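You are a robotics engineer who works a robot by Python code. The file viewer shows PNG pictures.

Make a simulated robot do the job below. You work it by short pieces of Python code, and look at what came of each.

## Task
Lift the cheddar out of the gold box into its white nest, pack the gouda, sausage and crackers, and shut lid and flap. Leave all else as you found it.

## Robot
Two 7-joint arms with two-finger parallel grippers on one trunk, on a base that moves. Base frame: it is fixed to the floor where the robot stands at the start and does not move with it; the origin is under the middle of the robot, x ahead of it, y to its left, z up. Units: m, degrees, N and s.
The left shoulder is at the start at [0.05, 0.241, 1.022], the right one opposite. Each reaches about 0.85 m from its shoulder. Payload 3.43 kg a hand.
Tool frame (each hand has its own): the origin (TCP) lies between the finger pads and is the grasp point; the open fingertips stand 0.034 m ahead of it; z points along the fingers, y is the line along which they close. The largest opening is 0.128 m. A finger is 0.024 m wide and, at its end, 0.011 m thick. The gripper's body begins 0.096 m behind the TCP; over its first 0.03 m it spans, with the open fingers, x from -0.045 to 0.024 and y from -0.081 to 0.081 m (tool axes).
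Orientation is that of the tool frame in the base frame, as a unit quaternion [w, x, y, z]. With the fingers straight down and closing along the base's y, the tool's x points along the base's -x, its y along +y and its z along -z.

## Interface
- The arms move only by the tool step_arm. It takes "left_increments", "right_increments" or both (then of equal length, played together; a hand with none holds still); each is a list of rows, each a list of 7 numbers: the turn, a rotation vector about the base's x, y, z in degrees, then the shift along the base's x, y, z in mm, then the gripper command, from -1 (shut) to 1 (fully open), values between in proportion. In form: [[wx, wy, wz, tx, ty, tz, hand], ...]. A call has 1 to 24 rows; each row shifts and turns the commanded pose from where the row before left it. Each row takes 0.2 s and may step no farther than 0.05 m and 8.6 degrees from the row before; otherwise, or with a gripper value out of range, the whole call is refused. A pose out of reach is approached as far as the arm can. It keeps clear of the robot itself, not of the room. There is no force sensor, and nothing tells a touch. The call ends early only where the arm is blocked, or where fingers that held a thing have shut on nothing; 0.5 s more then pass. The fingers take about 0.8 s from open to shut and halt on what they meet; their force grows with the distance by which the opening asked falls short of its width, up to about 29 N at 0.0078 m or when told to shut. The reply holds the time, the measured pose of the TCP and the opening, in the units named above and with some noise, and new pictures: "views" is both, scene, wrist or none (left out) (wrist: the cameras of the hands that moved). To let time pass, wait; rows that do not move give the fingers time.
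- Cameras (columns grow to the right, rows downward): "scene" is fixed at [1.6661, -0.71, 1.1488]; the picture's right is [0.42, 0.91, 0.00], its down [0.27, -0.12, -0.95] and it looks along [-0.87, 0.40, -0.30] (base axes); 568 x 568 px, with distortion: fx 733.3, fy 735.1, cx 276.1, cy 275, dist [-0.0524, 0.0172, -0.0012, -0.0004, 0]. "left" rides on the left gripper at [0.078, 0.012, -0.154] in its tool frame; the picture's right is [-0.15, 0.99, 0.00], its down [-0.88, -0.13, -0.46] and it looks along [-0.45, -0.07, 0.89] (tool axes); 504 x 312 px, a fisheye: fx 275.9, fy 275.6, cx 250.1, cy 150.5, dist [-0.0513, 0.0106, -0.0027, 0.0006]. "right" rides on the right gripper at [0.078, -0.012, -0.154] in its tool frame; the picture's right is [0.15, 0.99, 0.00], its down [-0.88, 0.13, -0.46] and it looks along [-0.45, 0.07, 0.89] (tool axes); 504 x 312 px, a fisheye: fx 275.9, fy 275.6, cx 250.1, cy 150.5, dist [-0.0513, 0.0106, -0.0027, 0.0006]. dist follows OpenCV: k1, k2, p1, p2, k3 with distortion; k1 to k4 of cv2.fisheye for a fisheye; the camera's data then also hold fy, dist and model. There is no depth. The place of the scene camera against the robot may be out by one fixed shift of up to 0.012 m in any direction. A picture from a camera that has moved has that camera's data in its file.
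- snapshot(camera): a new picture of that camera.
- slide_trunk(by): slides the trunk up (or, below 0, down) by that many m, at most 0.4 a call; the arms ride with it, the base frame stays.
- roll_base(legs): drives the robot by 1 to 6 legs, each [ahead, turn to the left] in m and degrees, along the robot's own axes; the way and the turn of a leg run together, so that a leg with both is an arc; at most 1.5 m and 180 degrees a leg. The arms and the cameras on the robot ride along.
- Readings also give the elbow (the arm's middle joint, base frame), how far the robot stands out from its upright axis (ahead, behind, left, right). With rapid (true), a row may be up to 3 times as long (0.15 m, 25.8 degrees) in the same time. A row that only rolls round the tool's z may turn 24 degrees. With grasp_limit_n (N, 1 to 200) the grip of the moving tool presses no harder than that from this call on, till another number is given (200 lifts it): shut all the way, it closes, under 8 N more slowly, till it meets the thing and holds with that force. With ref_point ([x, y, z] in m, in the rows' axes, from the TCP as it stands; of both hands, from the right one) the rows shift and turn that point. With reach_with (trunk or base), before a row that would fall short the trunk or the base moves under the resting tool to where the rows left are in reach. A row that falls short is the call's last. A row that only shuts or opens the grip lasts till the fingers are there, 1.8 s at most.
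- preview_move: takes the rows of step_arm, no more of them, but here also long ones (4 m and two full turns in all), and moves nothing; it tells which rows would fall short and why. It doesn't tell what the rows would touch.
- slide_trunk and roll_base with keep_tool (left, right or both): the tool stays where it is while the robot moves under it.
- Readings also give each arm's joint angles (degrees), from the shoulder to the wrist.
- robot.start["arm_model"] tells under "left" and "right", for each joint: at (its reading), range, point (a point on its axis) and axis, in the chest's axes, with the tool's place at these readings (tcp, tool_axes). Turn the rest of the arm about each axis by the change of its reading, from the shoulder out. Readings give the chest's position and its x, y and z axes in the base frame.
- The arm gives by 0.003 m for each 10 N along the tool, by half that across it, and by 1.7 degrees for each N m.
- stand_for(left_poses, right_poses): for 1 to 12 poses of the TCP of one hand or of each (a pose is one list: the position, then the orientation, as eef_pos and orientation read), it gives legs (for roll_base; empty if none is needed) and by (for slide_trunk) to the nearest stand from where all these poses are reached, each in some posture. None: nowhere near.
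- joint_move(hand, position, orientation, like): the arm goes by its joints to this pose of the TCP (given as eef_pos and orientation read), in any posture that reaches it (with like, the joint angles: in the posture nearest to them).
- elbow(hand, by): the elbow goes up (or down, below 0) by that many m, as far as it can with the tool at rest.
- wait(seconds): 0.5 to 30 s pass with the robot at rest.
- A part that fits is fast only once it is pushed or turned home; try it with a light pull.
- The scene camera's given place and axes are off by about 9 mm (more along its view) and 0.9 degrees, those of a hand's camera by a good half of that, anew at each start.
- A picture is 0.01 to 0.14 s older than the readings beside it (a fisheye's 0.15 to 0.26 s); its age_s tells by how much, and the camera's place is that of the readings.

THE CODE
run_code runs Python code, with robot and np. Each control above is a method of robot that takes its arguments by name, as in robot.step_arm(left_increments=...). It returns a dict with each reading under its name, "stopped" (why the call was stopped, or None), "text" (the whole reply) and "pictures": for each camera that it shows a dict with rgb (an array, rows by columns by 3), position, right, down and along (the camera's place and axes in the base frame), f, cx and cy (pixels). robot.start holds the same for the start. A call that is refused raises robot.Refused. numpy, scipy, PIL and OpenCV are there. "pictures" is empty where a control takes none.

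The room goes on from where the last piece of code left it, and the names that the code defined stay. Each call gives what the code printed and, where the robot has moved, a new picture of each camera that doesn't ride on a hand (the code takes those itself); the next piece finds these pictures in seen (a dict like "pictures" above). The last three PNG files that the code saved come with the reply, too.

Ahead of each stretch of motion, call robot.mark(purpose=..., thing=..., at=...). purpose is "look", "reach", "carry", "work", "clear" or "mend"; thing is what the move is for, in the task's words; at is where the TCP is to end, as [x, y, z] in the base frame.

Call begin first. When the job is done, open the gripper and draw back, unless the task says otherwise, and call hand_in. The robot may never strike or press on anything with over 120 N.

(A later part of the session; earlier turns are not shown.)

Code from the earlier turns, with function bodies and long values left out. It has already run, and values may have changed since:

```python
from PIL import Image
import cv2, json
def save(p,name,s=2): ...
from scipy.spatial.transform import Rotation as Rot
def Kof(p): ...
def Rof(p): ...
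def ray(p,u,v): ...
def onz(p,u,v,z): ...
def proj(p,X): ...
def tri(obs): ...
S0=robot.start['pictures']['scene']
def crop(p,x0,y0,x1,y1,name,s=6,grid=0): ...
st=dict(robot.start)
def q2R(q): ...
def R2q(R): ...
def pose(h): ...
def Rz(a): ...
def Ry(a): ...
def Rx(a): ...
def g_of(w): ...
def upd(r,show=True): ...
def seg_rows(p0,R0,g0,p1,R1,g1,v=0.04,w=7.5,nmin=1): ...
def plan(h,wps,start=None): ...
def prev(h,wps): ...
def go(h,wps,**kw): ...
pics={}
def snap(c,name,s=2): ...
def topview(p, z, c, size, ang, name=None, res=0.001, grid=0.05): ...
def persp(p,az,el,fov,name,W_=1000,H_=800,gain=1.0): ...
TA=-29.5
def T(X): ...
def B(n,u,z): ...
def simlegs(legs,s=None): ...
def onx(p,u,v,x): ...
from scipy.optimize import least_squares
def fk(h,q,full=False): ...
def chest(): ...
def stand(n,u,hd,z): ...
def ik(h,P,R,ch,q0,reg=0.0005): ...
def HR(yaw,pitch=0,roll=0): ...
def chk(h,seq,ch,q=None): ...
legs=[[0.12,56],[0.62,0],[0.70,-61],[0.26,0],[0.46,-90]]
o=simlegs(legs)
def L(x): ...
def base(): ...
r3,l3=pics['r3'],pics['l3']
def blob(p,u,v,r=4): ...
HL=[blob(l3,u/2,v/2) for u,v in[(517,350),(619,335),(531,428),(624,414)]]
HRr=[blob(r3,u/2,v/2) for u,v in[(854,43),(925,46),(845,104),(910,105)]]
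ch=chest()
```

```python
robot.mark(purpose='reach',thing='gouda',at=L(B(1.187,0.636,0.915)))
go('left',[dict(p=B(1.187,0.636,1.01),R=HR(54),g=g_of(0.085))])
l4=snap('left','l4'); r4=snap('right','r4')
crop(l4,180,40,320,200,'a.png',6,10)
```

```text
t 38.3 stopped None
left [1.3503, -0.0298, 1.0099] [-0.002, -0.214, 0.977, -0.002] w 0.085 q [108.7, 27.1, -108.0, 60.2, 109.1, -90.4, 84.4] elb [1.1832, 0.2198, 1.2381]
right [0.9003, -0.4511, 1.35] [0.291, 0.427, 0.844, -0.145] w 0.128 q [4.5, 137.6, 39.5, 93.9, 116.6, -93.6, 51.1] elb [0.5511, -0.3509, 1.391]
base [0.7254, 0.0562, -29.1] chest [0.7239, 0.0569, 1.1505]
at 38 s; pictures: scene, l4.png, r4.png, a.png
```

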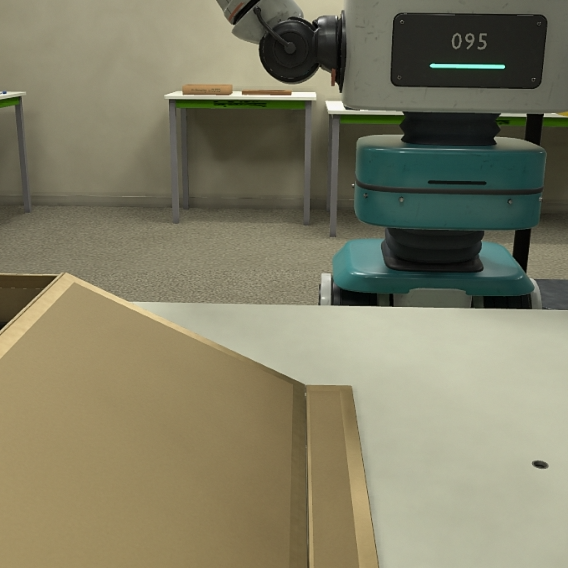

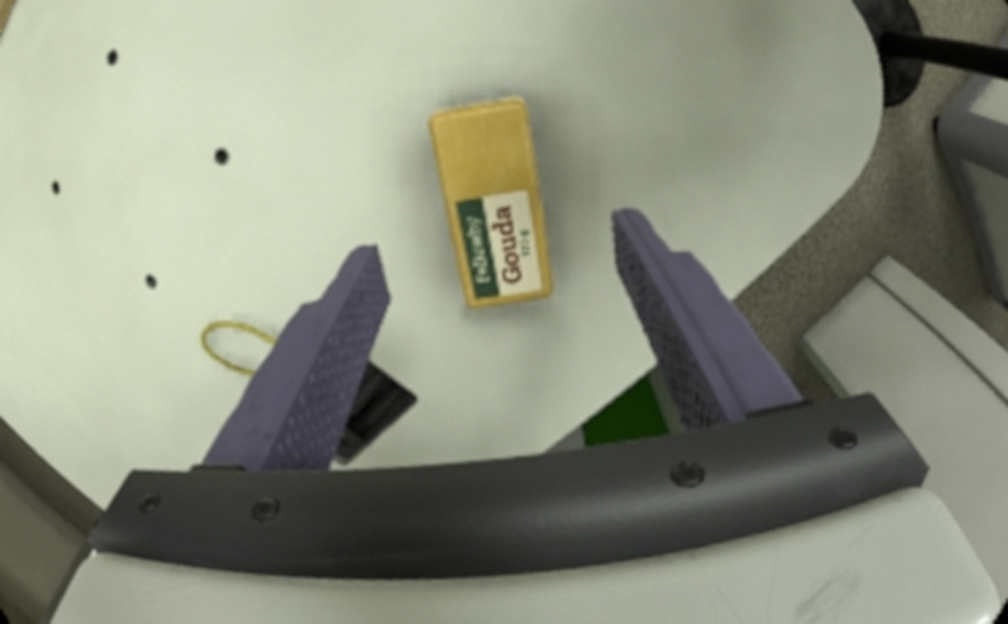

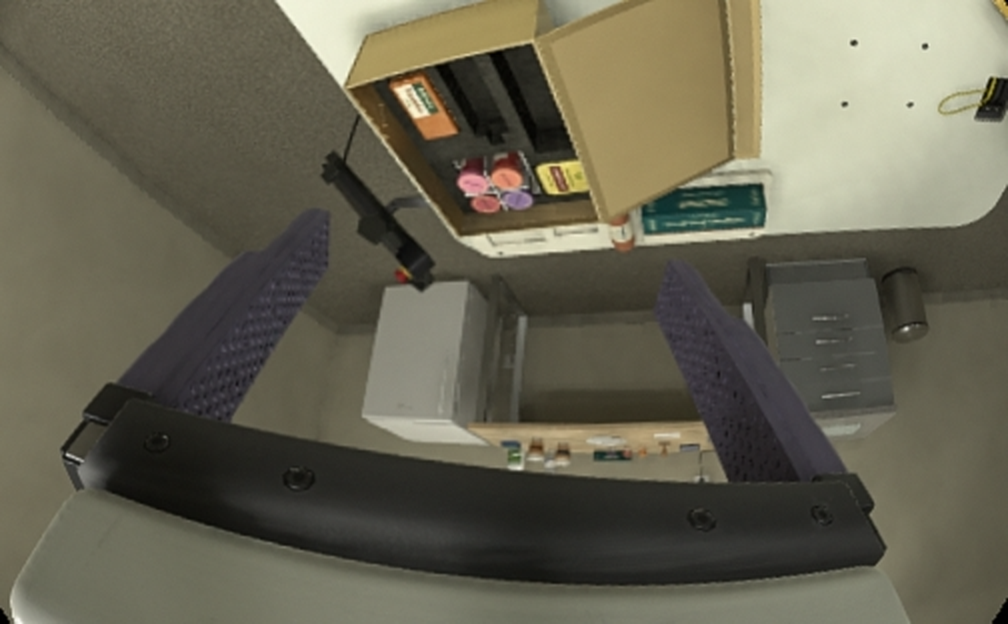

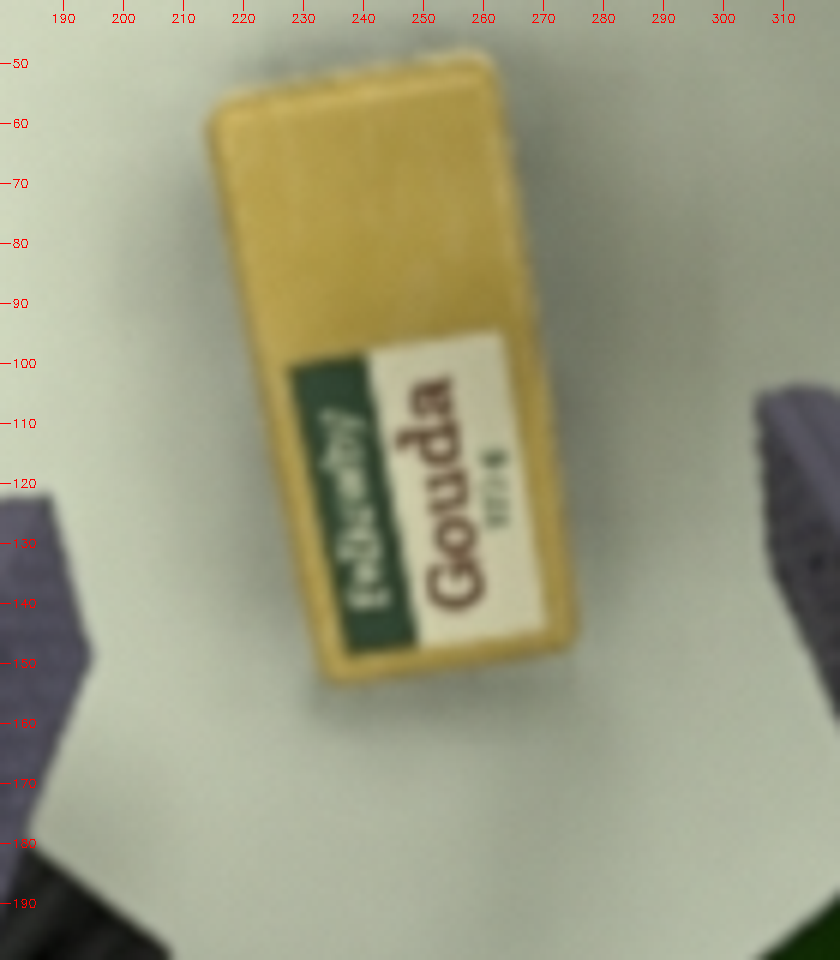

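```python
def mosaic(items,name,r=14,s=10,cols=4):
    tiles=[]
    for p,u,v in items:
        u0,v0=int(round(u)),int(round(v));a=np.pad(p['rgb'],((r,r),(r,r),(0,0)))[v0:v0+2*r+1,u0:u0+2*r+1]
        a=np.array(Image.fromarray(a).resize(((2*r+1)*s,)*2,Image.BICUBIC))
        X,Y=int((u-u0+r+.5)*s),int((v-v0+r+.5)*s);cv2.drawMarker(a,(X,Y),(255,0,0),0,10,1);cv2.putText(a,'%.1f,%.1f'%(u,v),(3,14),0,0.45,(255,255,0),1);a[-1]=0;a[:,-1]=0;tiles.append(a)
    while len(tiles)%cols: tiles.append(tiles[0]*0)
    Image.fromarray(np.vstack([np.hstack(tiles[i:i+cols]) for i in range(0,len(tiles),cols)])).save(name)
# nominal mounts
MOUNT={}
for h,p in(('left',l4),('right',r4)):
    P,R=pose(h);MOUNT[h]=(R.inv().apply(np.array(p['position'])-P),R.inv().as_matrix()@Rof(p));print(h,MOUNT[h])
def toolcam(h,p): 
    q=dict(p);t,R=MOUNT[h];q.update(position=t,right=R[:,0],down=R[:,1],along=R[:,2]);return q
def tips(w): return np.array([[0.012,-w/2,.034],[-0.012,-w/2,.034],[0.012,w/2,.034],[-0.012,w/2,.034]])
it=[]
for h,p,w in(('left',l4,0.085),('left',l3,0.128),('right',pics['r1'],0.128)):
    for u,v in proj(toolcam(h,p),tips(w)): it.append((p,u,v))
mosaic(it,'a.png')
```

```text
left (array([ 0.0784,  0.0109, -0.1541]), array([[-0.1473, -0.8797, -0.4521],
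       [ 0.9891, -0.1314, -0.0666],
       [-0.0007, -0.457 ,  0.8895]]))
right (array([ 0.077 , -0.0133, -0.1547]), array([[ 0.1461, -0.8799, -0.4521],
       [ 0.9892,  0.1305,  0.0659],
       [ 0.001 , -0.4569,  0.8895]]))
at 38 s; pictures: a.png
```

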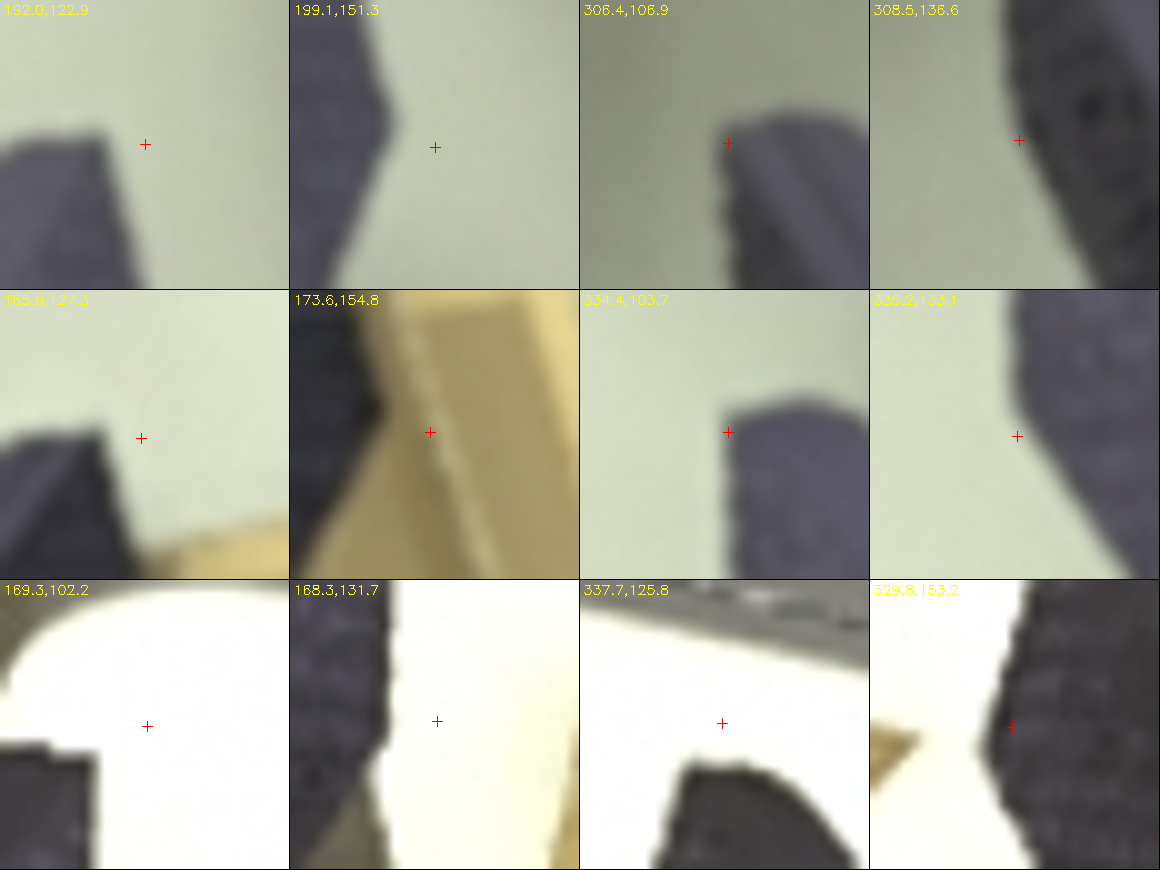

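```python
MOUNT['left']=(np.array([0.078,0.012,-0.154]),MOUNT['left'][1]);MOUNT['right']=(np.array([0.078,-0.012,-0.154]),MOUNT['right'][1])
CAL={'left':np.zeros(6),'right':np.zeros(6)}
def hand_of(name): return 'left' if name[0]=='l' else 'right'
def corr(p,x):
    R=Rof(p);q=dict(p);R2=R@Rot.from_rotvec(x[3:]).as_matrix();q.update(position=np.array(p['position'])+R@x[:3],right=R2[:,0],down=R2[:,1],along=R2[:,2]);return q
def C(name): return corr(pics[name],CAL[hand_of(name)])
TIPOBS=[('left',0.085,[(188,121.4),(195.3,149),(305.4,105.2),(307.3,133)]),('left',0.128,[(162.2,126.0),(169.3,152.5),(333.9,101.8),(335.4,129.3)]),('right',0.128,[(164.4,104.6),(163.3,133.5),(334.0,129.3),(326.3,155.5)])]
OBS=[]
H4=[blob(l4,u/2,v/2,6) for u,v in[(112,57),(221,156),(56,187),(151,281)]]
for i in range(4): OBS+=[('l3','h%d'%i,*HL[i],.4),('r3','h%d'%i,*HRr[i],.4),('l4','h%d'%i,*H4[i],.4)]
OBS+=[('l3','bFLt',20.3,185,1),('r3','bFLt',172,43.5,1),('l3','bBLt',73.5,174,1.5),('r3','bBLt',267.5,20,1.5),('l3','lab1',377,116.5,1),('l4','lab1',263,94.5,.5),('l3','lab2',394.3,129.2,1),('l4','lab2',270.7,144.3,.5)]
SAMEZ=[['h0','h1','h2','h3'],['bFLt','bBLt'],['lab1','lab2']]
PTS={}
def BA(verbose=True):
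    names=sorted({o[1] for o in OBS});X0=[tri([(C(o[0]),o[2],o[3]) for o in OBS if o[1]==n])[0] for n in names]
    def f(x):
        cal={'left':x[:6],'right':x[6:12]};r=[x[:3]/.003,x[3:6]/.006,x[6:9]/.003,x[9:12]/.006,x[12:15]/.0007];P=dict(zip(names,x[15:].reshape(-1,3)))
        for h,w,uv in TIPOBS:
            t=tips(w+x[12]);t[:,0]+=np.sign(t[:,0])*x[13];t[:,2]+=x[14];r.append((proj(corr(toolcam(h,l4),cal[h]),t)-np.array(uv)).ravel()/.6)
        cc={n:corr(pics[n],cal[hand_of(n)]) for n in {o[0] for o in OBS}}
        for g in SAMEZ: z=np.array([P[n][2] for n in g]);r.append((z-z.mean())/.0005)
        for pn,n,u,v,s in OBS: r.append((proj(cc[pn],P[n])[0]-[u,v])/s)
        return np.concatenate(r)
    s=least_squares(f,np.r_[CAL['left'],CAL['right'],0,0,0,np.ravel(X0)],x_scale=0.003,loss='soft_l1',f_scale=2);x=s.x
    CAL['left'],CAL['right']=x[:6],x[6:12];PTS.update(zip(names,x[15:].reshape(-1,3)))
    print('cal',x[:3]*1e3,np.degrees(x[3:6]),x[6:9]*1e3,np.degrees(x[9:12]),x[12:15]*1e3,'rms',np.sqrt(np.mean(s.fun**2)))
    res=s.fun[-2*len(OBS):].reshape(-1,2)
    for o,r in zip(OBS,res):
        if np.abs(r).max()>2.5: print('outlier',o,r*o[4])
    if verbose:
        for n in names: print(n,T(PTS[n]))
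BA()
zt=PTS['lab1'][2];c4=C('l4')
G=np.array([T(onz(c4,u,v,zt-0.002)) for u,v in[(213.5,57),(262,48.5),(276.7,148.3),(232.7,154.5)]]);print(G,G.mean(0))
d=(G[2]+G[3]-G[0]-G[1])/2;print(np.linalg.norm(d),np.degrees(np.arctan2(d[1],d[0])),np.linalg.norm(G[1]-G[0]),np.linalg.norm(G[2]-G[3]))
```

```text
cal [ 0.1861 -0.0682  3.5074] [-0.4128  0.1394  0.1127] [ 4.4181 -0.9548  0.6192] [-0.03   -0.599  -0.3402] [ 0.4599 -0.6342 -0.184 ] rms 0.5204844670956456
bBLt [ 1.193  -0.0121  0.9542]
bFLt [ 1.2037 -0.2505  0.9542]
h0 [1.3044 0.3861 0.8532]
h1 [1.3008 0.5031 0.8534]
h2 [1.4224 0.3893 0.8531]
h3 [1.419  0.5068 0.8533]
lab1 [1.1801 0.6479 0.8887]
lab2 [1.213  0.6951 0.8887]
[[1.1881 0.5849 0.8867]
 [1.1479 0.6127 0.8867]
 [1.2121 0.7043 0.8867]
 [1.253  0.6754 0.8867]] [1.2003 0.6444 0.8867]
0.11163546921538203 54.681646297670326 0.04887447537238535 0.05006150172162401
at 38 s; pictures: none, as the robot has not moved
```

```python
robot.mark(purpose='reach',thing='gouda',at=L(B(1.200,0.6445,0.908)))
go('left',[dict(p=B(1.200,0.6445,0.942),R=HR(54.7),g=g_of(0.075))])
l5=snap('left','l5'); print(T(pose('left')[0]))
def gray(a): return cv2.cvtColor(a,cv2.COLOR_RGB2GRAY).astype(np.float32)
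def sweep(pa,pb,c,size,ang,zs,res=0.0005):
    out=[]
    for z in zs:
        a=gray(topview(pa,z,B(*c,0),size,ang+TA,res=res));b=gray(topview(pb,z,B(*c,0),size,ang+TA,res=res))
        out.append(np.corrcoef(cv2.GaussianBlur(a,(0,0),1).ravel(),cv2.GaussianBlur(b,(0,0),1).ravel())[0,1])
    i=int(np.argmax(out));return zs[i],out[i]
def scale_ecc(pa,pb,c,size,ang,z,res=0.0005):
    a=gray(topview(pa,z,B(*c,0),size,ang+TA,res=res));b=gray(topview(pb,z,B(*c,0),size,ang+TA,res=res))
    cc,M=cv2.findTransformECC(a,b,np.eye(2,3,dtype=np.float32),cv2.MOTION_AFFINE,(3,200,1e-7),None,3);return cc,np.sqrt(np.linalg.det(M[:,:2])),(M@np.array([a.shape[1]/2,a.shape[0]/2,1])-[a.shape[1]/2,a.shape[0]/2])*res
print(sweep(C('l4'),C('l5'),(1.2145,0.6645),(0.05,0.065),54.7,np.arange(0.87,0.91,0.001)))
for z in(0.88,0.885,0.89,0.895): print(z,scale_ecc(C('l4'),C('l5'),(1.2145,0.6645),(0.048,0.062),54.7,z))
for i in range(4):
    u,v=proj(C('l5'),PTS['h%d'%i])[0]
    if 8<u<495 and 8<v<300: b=blob(l5,u,v,7);print((u,v),b);OBS.append(('l5','h%d'%i,*b,.4))
mosaic([(l5,*proj(C('l5'),PTS[n])[0]) for n in('lab1','lab2')]+[(l4,263,94.5),(l4,270.7,144.3)],'a.png')
```

```text
t 39.2 stopped None
left [1.36, -0.0305, 0.9413] [0.001, -0.217, 0.976, 0.004] w 0.075 q [101.6, 27.0, -108.4, 59.8, 105.3, -84.5, 84.5] elb [1.1885, 0.2152, 1.2023]
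right [0.9004, -0.451, 1.3499] [0.291, 0.427, 0.844, -0.146] w 0.128 q [4.5, 137.6, 39.5, 93.9, 116.6, -93.5, 51.1] elb [0.5511, -0.3509, 1.391]
base [0.7253, 0.0562, -29.1] chest [0.724, 0.0569, 1.1505]
[1.1987 0.6432 0.9413]
(np.float64(0.87), np.float64(0.9615087076996719))
0.88 (0.9771825117181864, np.float32(1.0078686), array([0.0001, 0.0015]))
0.885 (0.9787066006963642, np.float32(1.0021052), array([0.0002, 0.0019]))
0.89 (0.9733417803578701, np.float32(0.9948646), array([0.0003, 0.0024]))
0.895 (0.9686888830412418, np.float32(0.9870474), array([0.0003, 0.0029]))
(np.float64(21.970714993472143), np.float64(25.300211473927916)) (np.float64(22.147961520842877), np.float64(21.557795083218814))
(np.float64(81.3946905721647), np.float64(83.72482828044623)) (np.float64(80.67417331812999), np.float64(80.44298745724059))
(np.float64(47.51281205720721), np.float64(156.2231996639427)) (np.float64(46.01175474891856), np.float64(153.03770923453075))
at 39 s; pictures: scene, l5.png, a.png
```

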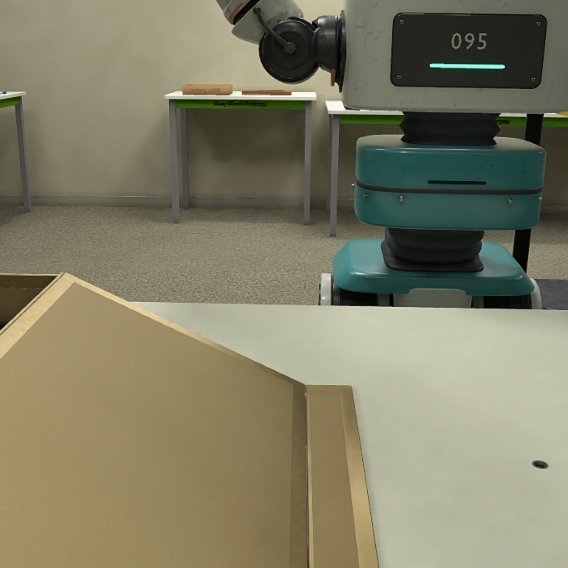

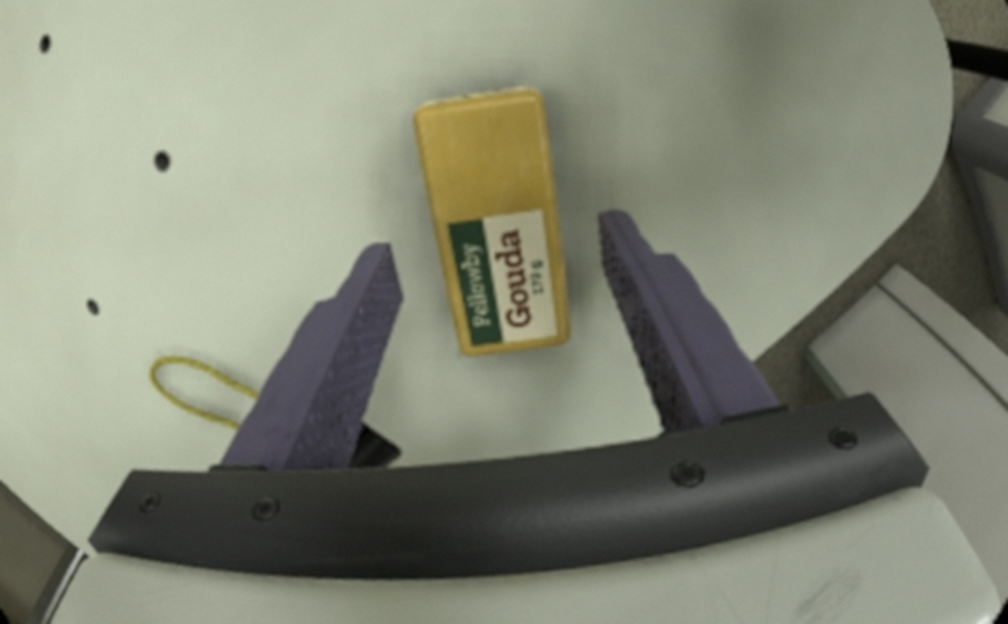

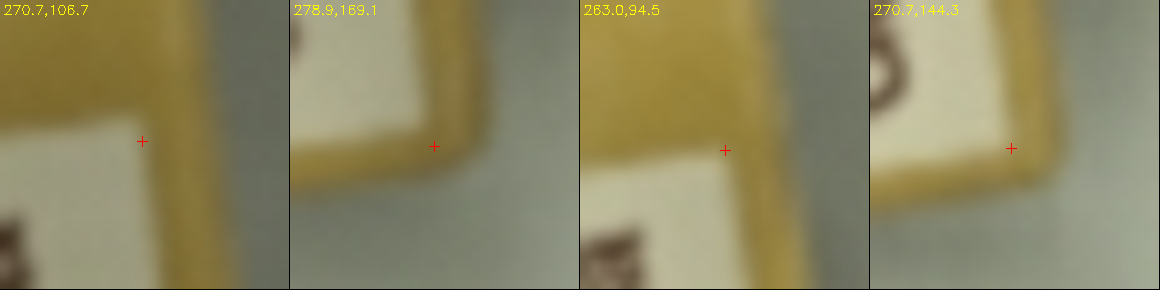

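```python
old=l5;l5=snap('left','l5')
print(old['position'],old['along'],l5['position'],l5['along'])
OBS[:]=[o for o in OBS if o[0]!='l5']
for i in range(4):
    u,v=proj(C('l5'),PTS['h%d'%i])[0]
    if 8<u<495 and 8<v<300: b=blob(l5,u,v,7);print(np.array((u,v)),np.array(b));OBS.append(('l5','h%d'%i,*b,.4))
for z in(0.88,0.885,0.89,0.895): print(z,scale_ecc(C('l4'),C('l5'),(1.2145,0.6645),(0.048,0.062),54.7,z))
for k in range(4):
    r=robot.snapshot(camera='left');p=r['pictures']['left'];print(p['position'],p['along'],np.array(blob(p,80.7,80.4,7)))
print(r.keys())
```

```text
[ 1.2846 -0.0546  1.0953] [ 0.4368  0.1368 -0.8891] [ 1.2846 -0.0546  1.0953] [ 0.4368  0.1368 -0.8891]
[21.9707 25.3002] [22.1449 21.5641]
[81.3947 83.7248] [80.6834 80.4545]
[ 47.5128 156.2232] [ 46.0103 153.0472]
0.88 (0.9769824261968824, np.float32(1.0078926), array([0.0001, 0.0015]))
0.885 (0.9785421511700141, np.float32(1.0020739), array([0.0002, 0.0019]))
0.89 (0.9731582061095588, np.float32(0.9948546), array([0.0003, 0.0024]))
0.895 (0.9681429181020078, np.float32(0.98704964), array([0.0003, 0.0029]))
[ 1.2846 -0.0546  1.0953] [ 0.4368  0.1368 -0.8891] [80.6627 80.0644]
[ 1.2846 -0.0546  1.0953] [ 0.4368  0.1368 -0.8891] [80.6622 80.0678]
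[ 1.2846 -0.0546  1.0953] [ 0.4368  0.1368 -0.8891] [80.6617 80.0609]
[ 1.2846 -0.0546  1.0953] [ 0.4368  0.1368 -0.8891] [80.6629 80.0657]
dict_keys(['stopped', 'text', 'taken', 'pictures'])
at 39 s; pictures: l5.png
```

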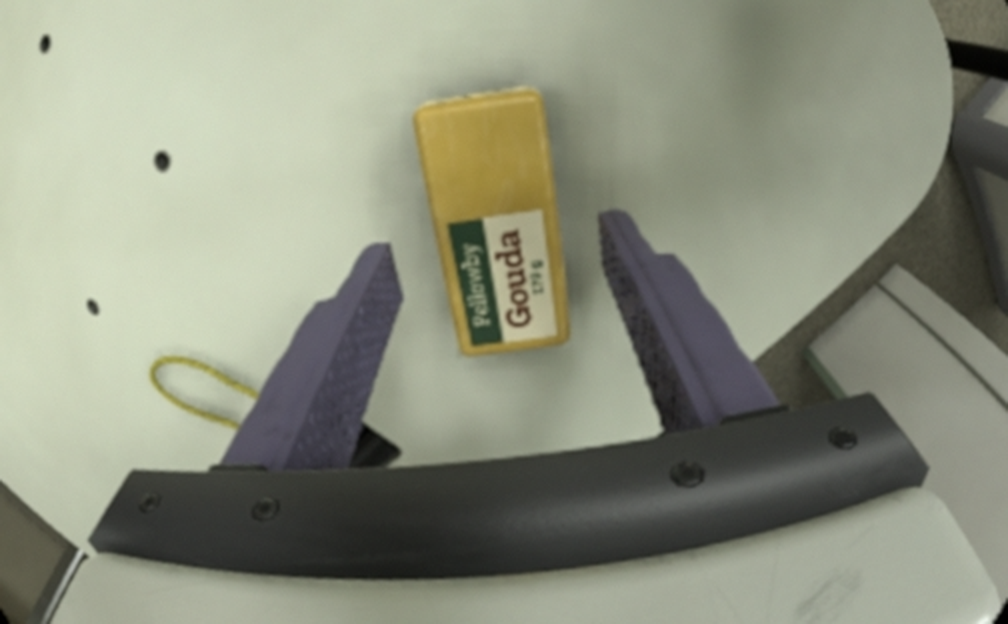

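```python
c5=C('l5');zt=0.8865
G=np.array([T(onz(c5,u/2-.25,v/2-.25,zt-0.002)) for u,v in[(413,108),(541,87),(571,343),(462,357)]]);print(G,G.mean(0))
d=(G[2]+G[3]-G[0]-G[1])/2;print(np.linalg.norm(d),np.degrees(np.arctan2(d[1],d[0])),np.linalg.norm(G[1]-G[0]),np.linalg.norm(G[2]-G[3]))
go('left',[dict(p=B(1.200,0.644,0.9055),R=HR(54.7),v=0.02),dict(g=-1)])
print(T(pose('left')[0]));gP=pose('left');l6=snap('left','l6')
```

```text
[[1.1864 0.5837 0.8845]
 [1.1466 0.6115 0.8845]
 [1.2118 0.7031 0.8845]
 [1.252  0.6743 0.8845]] [1.1992 0.6432 0.8845]
0.11213163183425362 54.330058456072635 0.04862597822181762 0.049377530515391226
t 41.4 stopped None
left [1.3603, -0.0298, 0.905] [0.0, -0.218, 0.976, -0.001] w 0.0505 q [98.6, 26.9, -110.2, 59.6, 105.2, -80.0, 84.1] elb [1.1919, 0.2154, 1.1863]
right [0.9006, -0.4509, 1.3499] [0.291, 0.427, 0.844, -0.146] w 0.128 q [4.5, 137.6, 39.5, 93.9, 116.6, -93.5, 51.1] elb [0.5511, -0.3509, 1.391]
base [0.7254, 0.0562, -29.1] chest [0.7241, 0.057, 1.1505]
[1.1986 0.6439 0.905 ]
at 41 s; pictures: scene, l6.png
```

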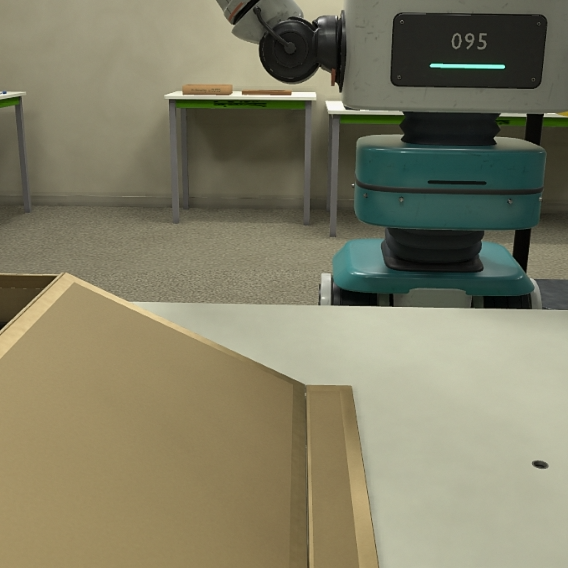

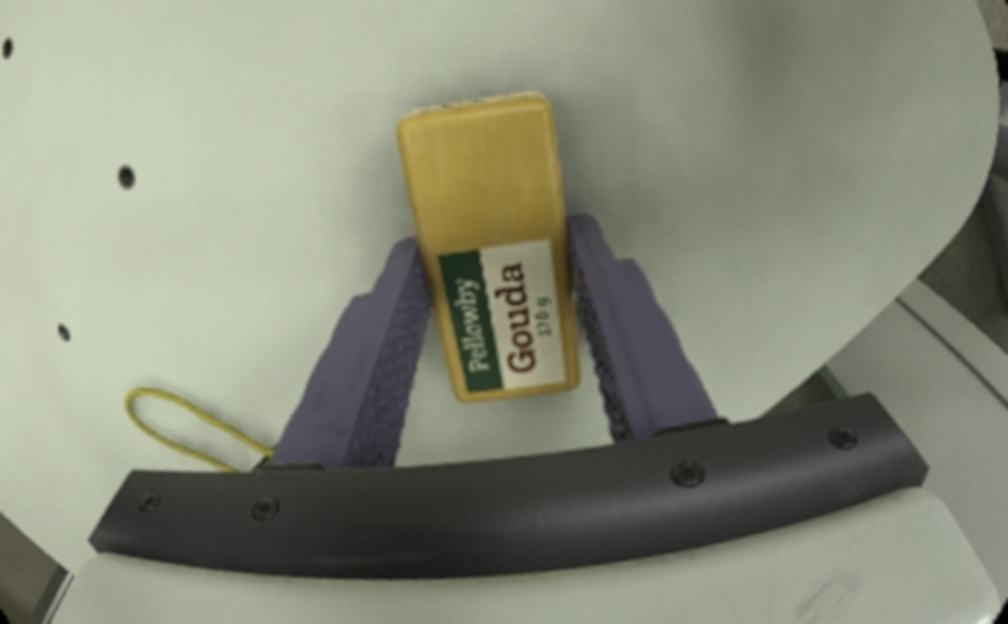

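```python
l6=snap('left','l6');c6=C('l6')
for z in(0.875,0.88,0.885,0.89): print(z,scale_ecc(C('l4'),c6,(1.2145,0.6645),(0.040,0.058),54.7,z),scale_ecc(C('l5'),c6,(1.2145,0.6645),(0.040,0.058),54.7,z))
def profile(p,z,c,ang,half=0.04,ln=0.02):
    a=topview(p,z,B(*c,0),(2*half,ln),ang+TA,res=0.0001).astype(float);return a.mean(0)
for nm in('l4','l5','l6'):
    pr=profile(C(nm),0.884,(1.199-0.03*0.578,0.6435-0.03*0.816),54.7);y=(pr[:,0]-pr[:,2]);lo=(y[:60].mean()+y[-60:].mean())/2;hi=np.median(y[250:550]);i=np.where(y>(lo+hi)/2)[0];print(nm,(i[-1]-i[0])*0.1,(i[-1]+i[0])*.05-40)
H6=[blob(l6,63,88.5,8),blob(l6,32,166,7)]
H5=[blob(l5,80.7,80.1,7),blob(l5,46,153,7)]
for z in(0.845,0.85,0.855,0.86):
    print(z,[np.linalg.norm(onz(C(n),*a,z)-onz(C(n),*b,z)).round(4) for n,a,b in(('l3',HL[1],HL[3]),('l4',H4[1],H4[3]),('l5',*H5),('l6',*H6))])
crop(l6,180,35,320,210,'a.png',6,10)
```

```text
0.875 (0.9485457420663207, np.float32(1.0186474), array([ 0.0017, -0.0004])) (0.9743428215396265, np.float32(1.0072621), array([ 0.0016, -0.0014]))
0.88 (0.949827596553785, np.float32(1.0091377), array([0.0017, 0.0005])) (0.974570511559551, np.float32(1.002616), array([ 0.0015, -0.001 ]))
0.885 (0.9471980661808561, np.float32(0.9985213), array([0.0016, 0.0013])) (0.9674491756946023, np.float32(0.9978242), array([ 0.0014, -0.0006]))
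0.89 (0.9394692709525267, np.float32(0.9865709), array([0.0016, 0.0023])) (0.9664757986070408, np.float32(0.9904711), array([ 0.0013, -0.0001]))
l4 49.400000000000006 1.0
l5 49.300000000000004 0.75
l6 49.5 2.0500000000000043
0.845 [np.float64(0.1202), np.float64(0.1215), np.float64(0.1224), np.float64(0.1238)]
0.85 [np.float64(0.1191), np.float64(0.1196), np.float64(0.1199), np.float64(0.1209)]
0.855 [np.float64(0.1179), np.float64(0.1176), np.float64(0.1174), np.float64(0.1179)]
0.86 [np.float64(0.1168), np.float64(0.1157), np.float64(0.1149), np.float64(0.115)]
at 41 s; pictures: l6.png, a.png
```

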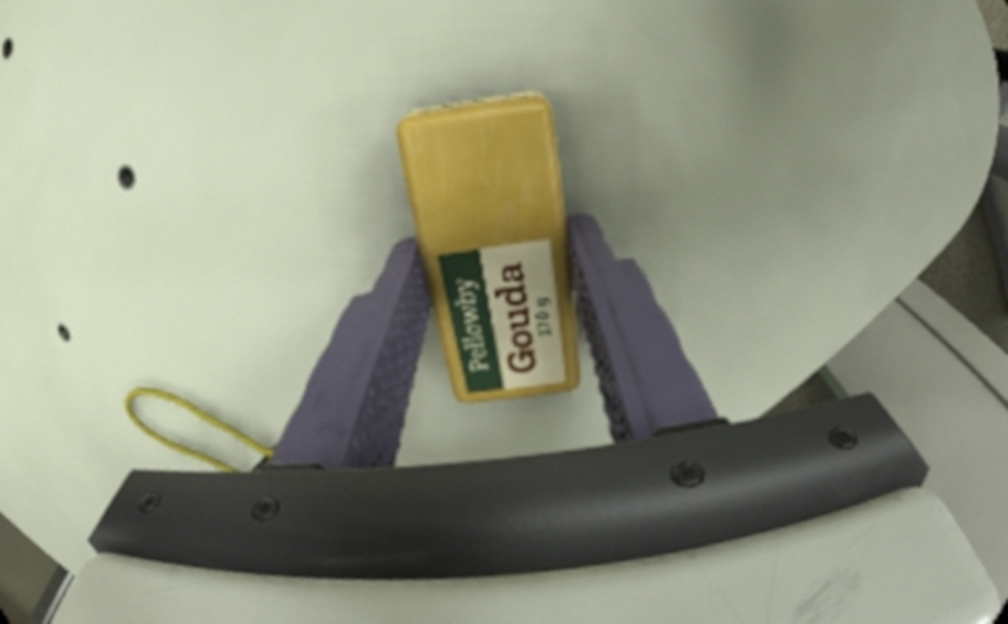

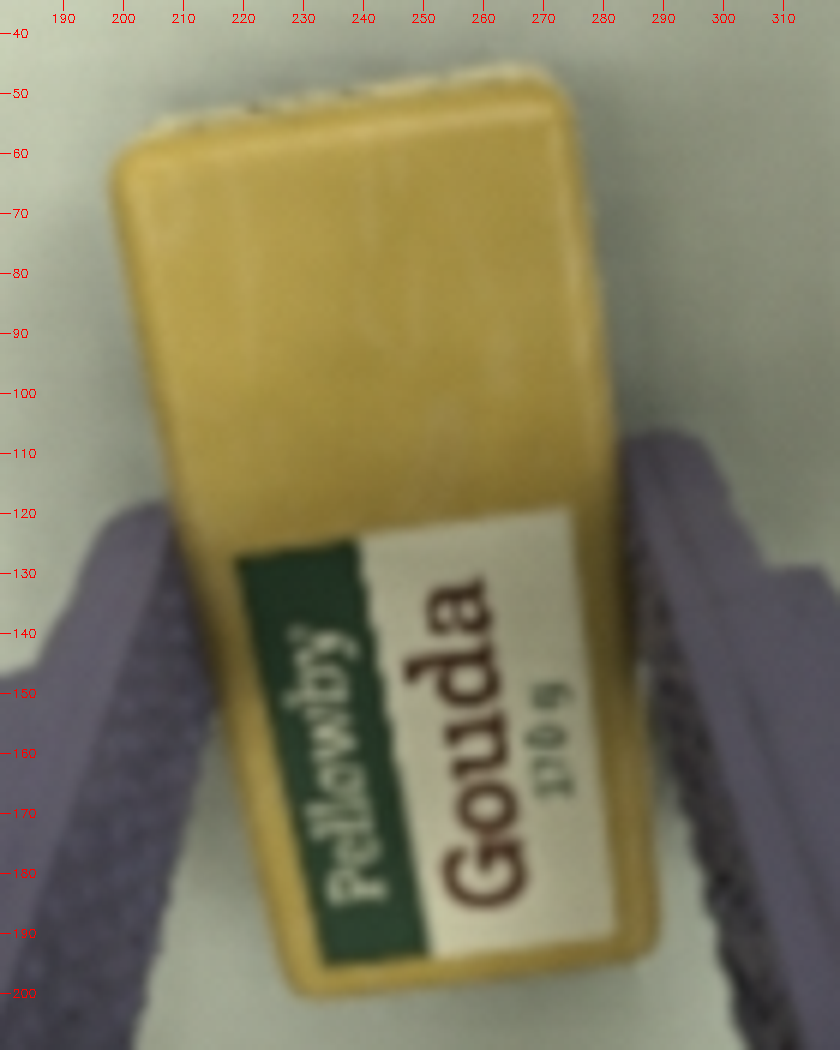

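```python
QR=[70,60,-60,90,90,-95,0];QL=[85,10,-75,70,95,-95,-20]
for s in [(1.29,-0.58,100,1.15),(1.29,-0.59,108,1.15),(1.29,-0.59,115,1.15)]:
    print(s);chk('left',[('wait',(1.03,-0.25,1.07),HR(40)),('above',(1.30,-0.19,1.03),HR(0)),('slot',(1.30,-0.19,0.935),HR(0))],stand(*s),QL)
    chk('right',[('above',(1.30,-0.19,1.04),HR(180)),('slot',(1.30,-0.19,0.935),HR(180)),('nest',(1.67,-0.2,0.91),HR(180)),('saus',(1.665,0.03,0.90),HR(180)),('sslot',(1.30,-0.12,0.93),HR(180)),('crack',(1.62,0.15,0.93),HR(90)),('crack10',(1.62,0.15,0.93),HR(90,12)),('cslot',(1.33,-0.05,0.95),HR(180,12))],stand(*s),QR)
```

```text
(1.29, -0.58, 100, 1.15)
wait         [  98   47  -69  116  108 -112   13] err 0.000 0.0 elbow [ 0.79 -0.39  1.19]
above        [  98   -1  -78   86   97 -103  -11] err 0.000 0.0 elbow [ 1.02 -0.27  1.2 ]
slot         [ 89   0 -85  90  89 -95 -10] err 0.000 0.0 elbow [ 1.01 -0.26  1.15]
above        [  90   24  -66  108   98 -112    5] err 0.000 0.0 elbow [ 1.58 -0.18  1.16]
slot         [  80   27  -75  113   85 -103    4] err 0.000 0.0 elbow [ 1.59 -0.19  1.1 ]
nest         [ 79  98 -80 123  90 -88 -55] err 0.000 0.0 elbow [ 1.83 -0.46  1.16]
saus         [ 84  57 -83  64  86 -91 -73] err 0.000 0.0 elbow [ 1.73 -0.26  1.13]
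sslot        [ 87  27 -83  98  88 -96  -9] err 0.000 0.0 elbow [ 1.59 -0.19  1.14]
crack        [ 91  23 -85   8  85 -87  -5] err 0.015 5.0 elbow [ 1.57 -0.18  1.16]
crack10      [ 90  35 -85  31  84 -80   6] err 0.000 0.0 elbow [ 1.63 -0.2   1.15]
cslot        [ 88  36 -82  89  94 -86 -26] err 0.000 0.0 elbow [ 1.64 -0.2   1.14]
(1.29, -0.59, 108, 1.15)
wait         [  98   35  -71  106  104 -111    6] err 0.000 0.0 elbow [ 0.81 -0.42  1.19]
above        [  99  -12  -78   74   96 -102  -20] err 0.000 0.0 elbow [ 1.03 -0.31  1.2 ]
slot         [ 90 -10 -86  79  89 -94 -19] err 0.000 0.0 elbow [ 1.02 -0.31  1.15]
above        [  89   34  -65  114  100 -113    9] err 0.000 0.0 elbow [ 1.57 -0.17  1.16]
slot         [  78   38  -73  119   87 -103    7] err 0.000 0.0 elbow [ 1.59 -0.17  1.1 ]
nest         [ 80 111 -84 125  91 -86 -57] err 0.000 0.0 elbow [ 1.81 -0.46  1.17]
saus         [ 84  70 -84  70  88 -89 -72] err 0.000 0.0 elbow [ 1.74 -0.26  1.14]
sslot        [ 88  39 -85 105  90 -94  -6] err 0.000 0.0 elbow [ 1.6  -0.17  1.14]
crack        [ 91  33 -87   8  87 -89  -6] err 0.007 2.5 elbow [ 1.56 -0.16  1.16]
crack10      [ 90  51 -86  44  85 -81  11] err 0.000 0.0 elbow [ 1.66 -0.2   1.15]
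cslot        [ 89  48 -83  96  95 -85 -24] err 0.000 0.0 elbow [ 1.64 -0.19  1.15]
(1.29, -0.59, 115, 1.15)
wait         [  99   26  -72   99  102 -110    1] err 0.000 0.0 elbow [ 0.82 -0.44  1.2 ]
above        [ 100  -20  -78   66   95 -102  -27] err 0.000 0.0 elbow [ 1.05 -0.34  1.2 ]
slot         [ 90 -19 -86  71  89 -93 -25] err 0.000 0.0 elbow [ 1.04 -0.34  1.15]
above        [  89   44  -63  120  103 -113   14] err 0.000 0.0 elbow [ 1.57 -0.14  1.15]
slot         [  77   48  -71  125   88 -103   11] err 0.000 0.0 elbow [ 1.59 -0.15  1.11]
nest         [ 83 124 -87 128  91 -85 -61] err 0.000 0.0 elbow [ 1.8  -0.47  1.17]
saus         [ 84  83 -86  76  90 -88 -72] err 0.000 0.0 elbow [ 1.74 -0.26  1.15]
sslot        [ 89  50 -86 112  91 -93  -2] err 0.000 0.0 elbow [ 1.6  -0.15  1.15]
crack        [ 92  48 -88  22  88 -92  -2] err 0.000 0.1 elbow [ 1.59 -0.15  1.16]
crack10      [ 90  66 -87  55  85 -81  14] err 0.000 0.0 elbow [ 1.67 -0.19  1.15]
cslot        [ 90  60 -84 104  96 -84 -21] err 0.000 0.0 elbow [ 1.65 -0.18  1.15]
at 41 s; pictures: none, as the robot has not moved
```

```python
robot.mark(purpose='carry',thing='gouda',at=L(B(1.03,-0.25,1.07)))
go('left',[dict(p=B(1.195,0.642,0.945),v=0.02),dict(p=B(1.01,0.572,1.07),R=HR(-65),w=8.4)])
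snap('left','l7')
```

```text
t 45.4 stopped None
left [1.1613, -0.0004, 1.0687] [0.001, 0.735, 0.678, -0.001] w 0.0505 q [115.5, 40.6, -93.0, 106.2, 112.5, -97.4, 1.0] elb [1.1715, 0.299, 1.2575]
right [0.9006, -0.4509, 1.3498] [0.291, 0.427, 0.844, -0.146] w 0.128 q [4.5, 137.5, 39.4, 94.2, 116.5, -93.5, 51.2] elb [0.5518, -0.351, 1.3891]
base [0.7254, 0.0562, -29.1] chest [0.725, 0.0572, 1.1511]
at 45 s; pictures: scene, l7.png
```

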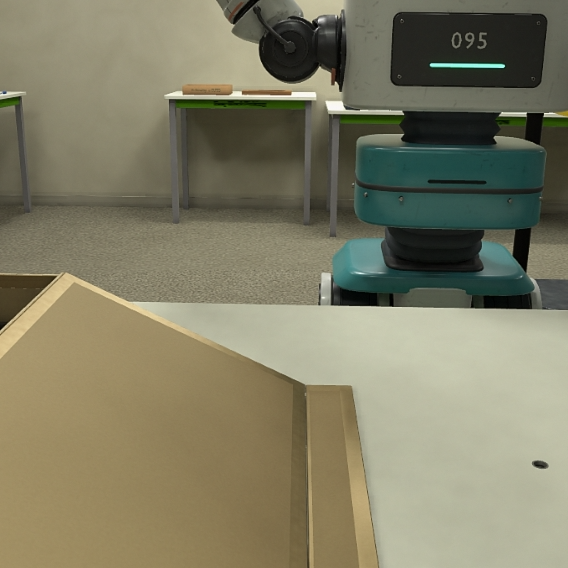

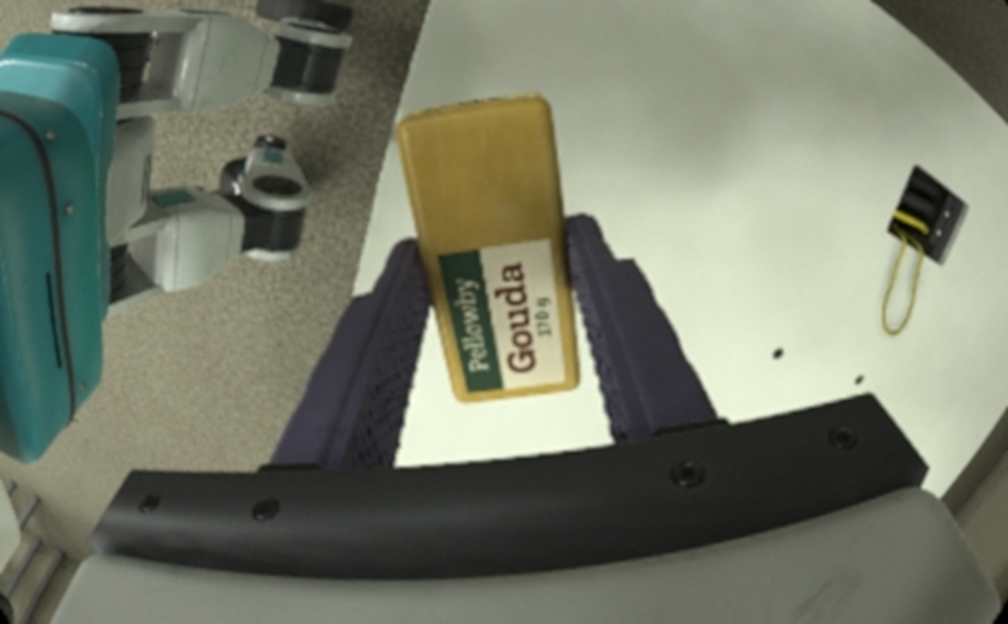

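```python
c7=C('l7');c,CR=chest()
def ony(p,u,v,y):
    o,d=ray(p,u,v);o=CR.T@(o-c*[1,1,0]);d=CR.T@d;return o+d*(y-o[1])/d[1]
for y in(0.17,0.19): print('L knee outer front',ony(c7,175,20,y),'R knee outer',ony(c7,149,127,-y))
for y in(0.07,0.09): print('L knee inner front',ony(c7,167,49,y),'R knee inner',ony(c7,154,98,-y))
for z in(0.08,0.12): print('L wheel',[CR.T@(onz(c7,u,v,z)-c*[1,1,0]) for u,v in((176,5),(128,3),(110,88),(120,80))])
legs=[[-0.05,-40],[0.14,-58],[0.98,0],[1.30,198]]
o=simlegs(legs); print(o[19::20], np.hypot(o[:,0]-0.955,o[:,1]+0.33).min())
```

```text
L knee outer front [0.132 0.17  0.241] R knee outer [ 0.1637 -0.17    0.433 ]
L knee outer front [0.2101 0.19   0.5392] R knee outer [ 0.1527 -0.19    0.3942]
L knee inner front [0.1453 0.07   0.3082] R knee inner [ 0.1648 -0.07    0.4266]
L knee inner front [0.1747 0.09   0.4183] R knee inner [ 0.1502 -0.09    0.3747]
L wheel [array([0.0776, 0.2241, 0.08  ]), array([-0.1453,  0.2029,  0.08  ]), array([-0.1658, -0.2035,  0.08  ]), array([-0.1163, -0.1544,  0.08  ])]
L wheel [array([0.0885, 0.2245, 0.12  ]), array([-0.1266,  0.2041,  0.12  ]), array([-0.1463, -0.1881,  0.12  ]), array([-0.0986, -0.1407,  0.12  ])]
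[[  0.5575   0.4226 -39.6   ]
 [  0.6065   0.2977 -97.6   ]
 [  0.4769  -0.6737 -97.6   ]
 [  1.2207  -0.6555 100.4   ]] 0.4201697663329453
at 45 s; pictures: none, as the robot has not moved
```

```python
legs=[[-0.07,-42],[0.12,-56],[1.06,0],[1.37,192]]
o=simlegs(legs); print(o[19::20], np.hypot(o[:,0]-0.955,o[:,1]+0.33).min())
robot.mark(purpose='carry',thing='gouda',at=L(B(1.03,-0.25,1.07)))
upd(robot.roll_base(legs=legs)); base()
snap('right','r8'); snap('left','l8')
```

```text
[[  0.5396   0.4302 -41.6   ]
 [  0.5798   0.3221 -97.6   ]
 [  0.4396  -0.7285 -97.6   ]
 [  1.2534  -0.7513  94.4   ]] 0.458362348741106
Traceback (most recent call last):
  File "code28", line 5, in <module>
    upd(robot.roll_base(legs=legs)); base()
        ~~~~~~~~~~~~~~~^^^^^^^^^^^
Refused: 192 is not a number from -180 to 180
at 45 s; pictures: none, as the robot has not moved
```

```python
legs=[[-0.07,-42],[0.12,-56],[1.06,0],[0.695,96],[0.695,96]]
o=simlegs(legs); print(o[19::20])
robot.mark(purpose='carry',thing='gouda',at=L(B(1.03,-0.25,1.07)))
upd(robot.roll_base(legs=legs)); base()
snap('right','r8'); snap('left','l8')
```

```text
[[  0.5396   0.4302 -41.6   ]
 [  0.5798   0.3221 -97.6   ]
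 [  0.4396  -0.7285 -97.6   ]
 [  0.8393  -1.1982  -1.6   ]
 [  1.2646  -0.7516  94.4   ]]
t 63.4 stopped None
left [0.7835, -0.8911, 1.0692] [-0.002, 0.058, 0.998, 0.0] w 0.0505 q [115.3, 40.2, -92.9, 105.8, 112.4, -97.8, 1.3] elb [0.4886, -0.8678, 1.2568]
right [1.2244, -1.1697, 1.3477] [0.311, -0.278, 0.904, 0.096] w 0.128 q [4.6, 137.6, 39.4, 94.1, 116.6, -93.5, 51.1] elb [1.1121, -1.5176, 1.3928]
base [0.7115, -1.3293, 58.9] chest [0.7106, -1.3256, 1.1537]
base T [ 1.2738 -0.8066] 88.4 chest T [ 1.2712 -0.8038  1.1537] 88.30238444205321 [0.48, 0.28, 0.486, 0.515]
at 63 s; pictures: scene, r8.png, l8.png
```

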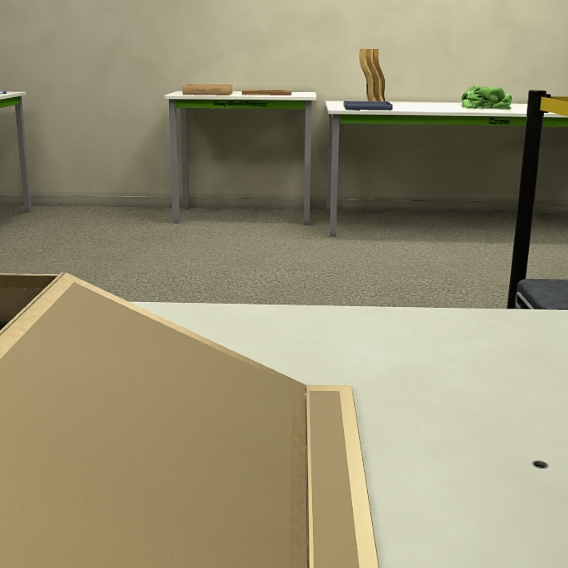

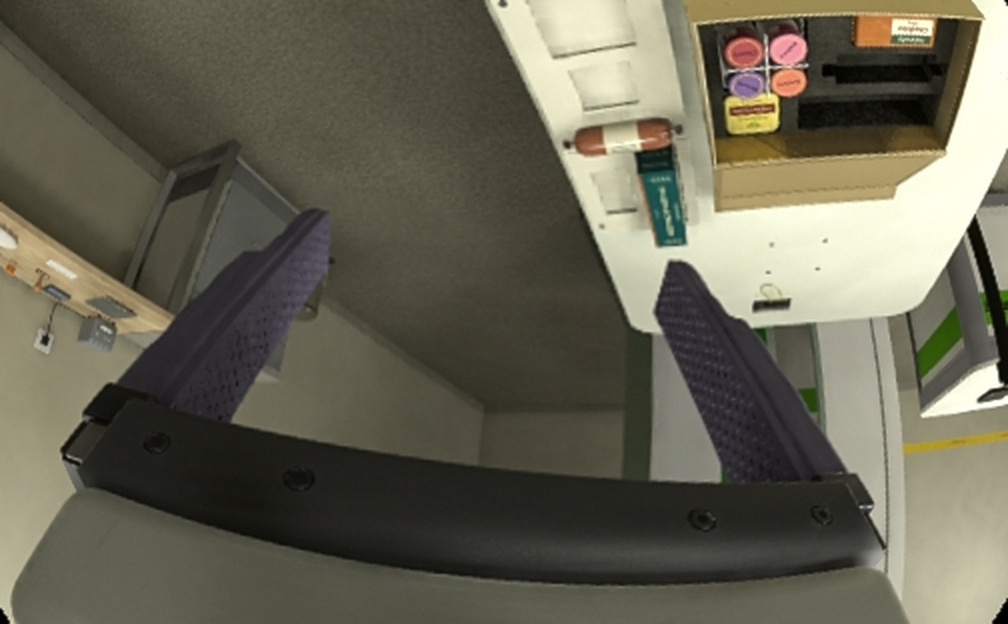

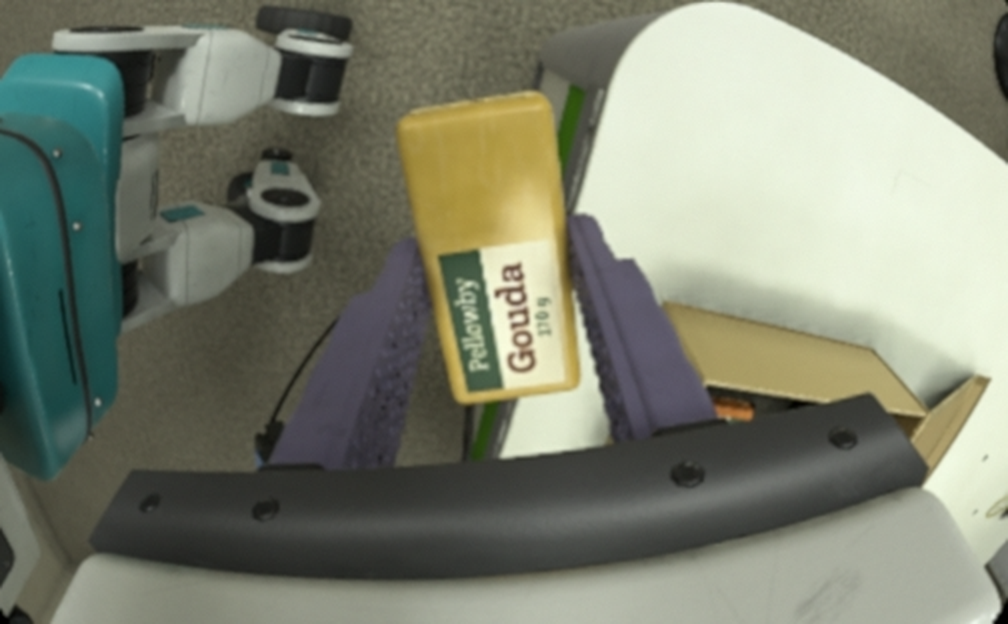

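```python
Z=0.854;r8,l8=C('r8'),C('l8')
print('holes',[T(onz(r8,*blob(r8,u/2,v/2,3),Z)) for u,v in((825,241),(818,268),(771,244),(768,272))])
print('edge',T(onz(l8,291,100,Z)),T(onz(l8,252,220,Z)),T(onz(l8,420,25,Z)),T(onz(l8,500,80,Z)))
print('box bottom',T(onz(l8,333,150.5,Z)),T(onz(l8,437,174,Z)))
for nm,(u,v) in dict(FL=(491,9),BL=(472,76),BR=(358,84),FR=(346,11.5)).items(): print(nm,T(onz(r8,u,v,0.954)))
X,e=tri([(l8,463,207),(r8,472,76)]);print('BL',T(X),e)
X,e=tri([(l8,495,189),(r8,447,98)]);print('flapL',T(X),e)
# pendant
for o in ([(C('l2'),106,102),(C('r3'),166,76)],[(C('l2'),100,101),(l8,128,219)],[(C('l2'),84,101),(l8,137,211),(C('r3'),171.5,78)],[(C('r2'),308,87),(C('r3'),183,121)],[(C('r2'),260,99),(C('r3'),200,137)]):
    X,e=tri(o);print(T(X),e)
v9=persp(r8,TA+105,-43,60,'a.png',1200,800,gain=1.3)
crop(pics['l2'],30,85,130,250,'b.png',6,10)
```

```text
holes [array([1.2989, 0.3928, 0.854 ]), array([1.2974, 0.509 , 0.854 ]), array([1.4158, 0.395 , 0.854 ]), array([1.4142, 0.5099, 0.854 ])]
edge [ 1.1401 -0.3246  0.854 ] [ 1.364  -0.3222  0.854 ] [ 0.9623 -0.1662  0.854 ] [0.9574 0.077  0.854 ]
box bottom [ 1.199  -0.2357  0.854 ] [1.1903 0.005  0.854 ]
FL [ 1.1906 -0.2315  0.954 ]
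BL [1.1835 0.0059 0.954 ]
BR [1.5348 0.0213 0.954 ]
FR [ 1.5457 -0.2199  0.954 ]
BL [ 1.1911 -0.005   0.9627] [0.0003, 0.0003]
flapL [1.1789 0.2417 0.8644] [0.003, 0.003]
[ 1.5787 -0.5969  0.6759] [0.0008, 0.0008]
[ 1.5779 -0.6081  0.7127] [0.0044, 0.0044]
[ 1.6407 -0.6082  0.6415] [0.0261, 0.0192, 0.008]
[ 1.5514 -0.4129  0.9537] [0.0041, 0.0041]
[ 1.6502 -0.3932  0.9654] [0.0019, 0.0019]
at 63 s; pictures: a.png, b.png
```

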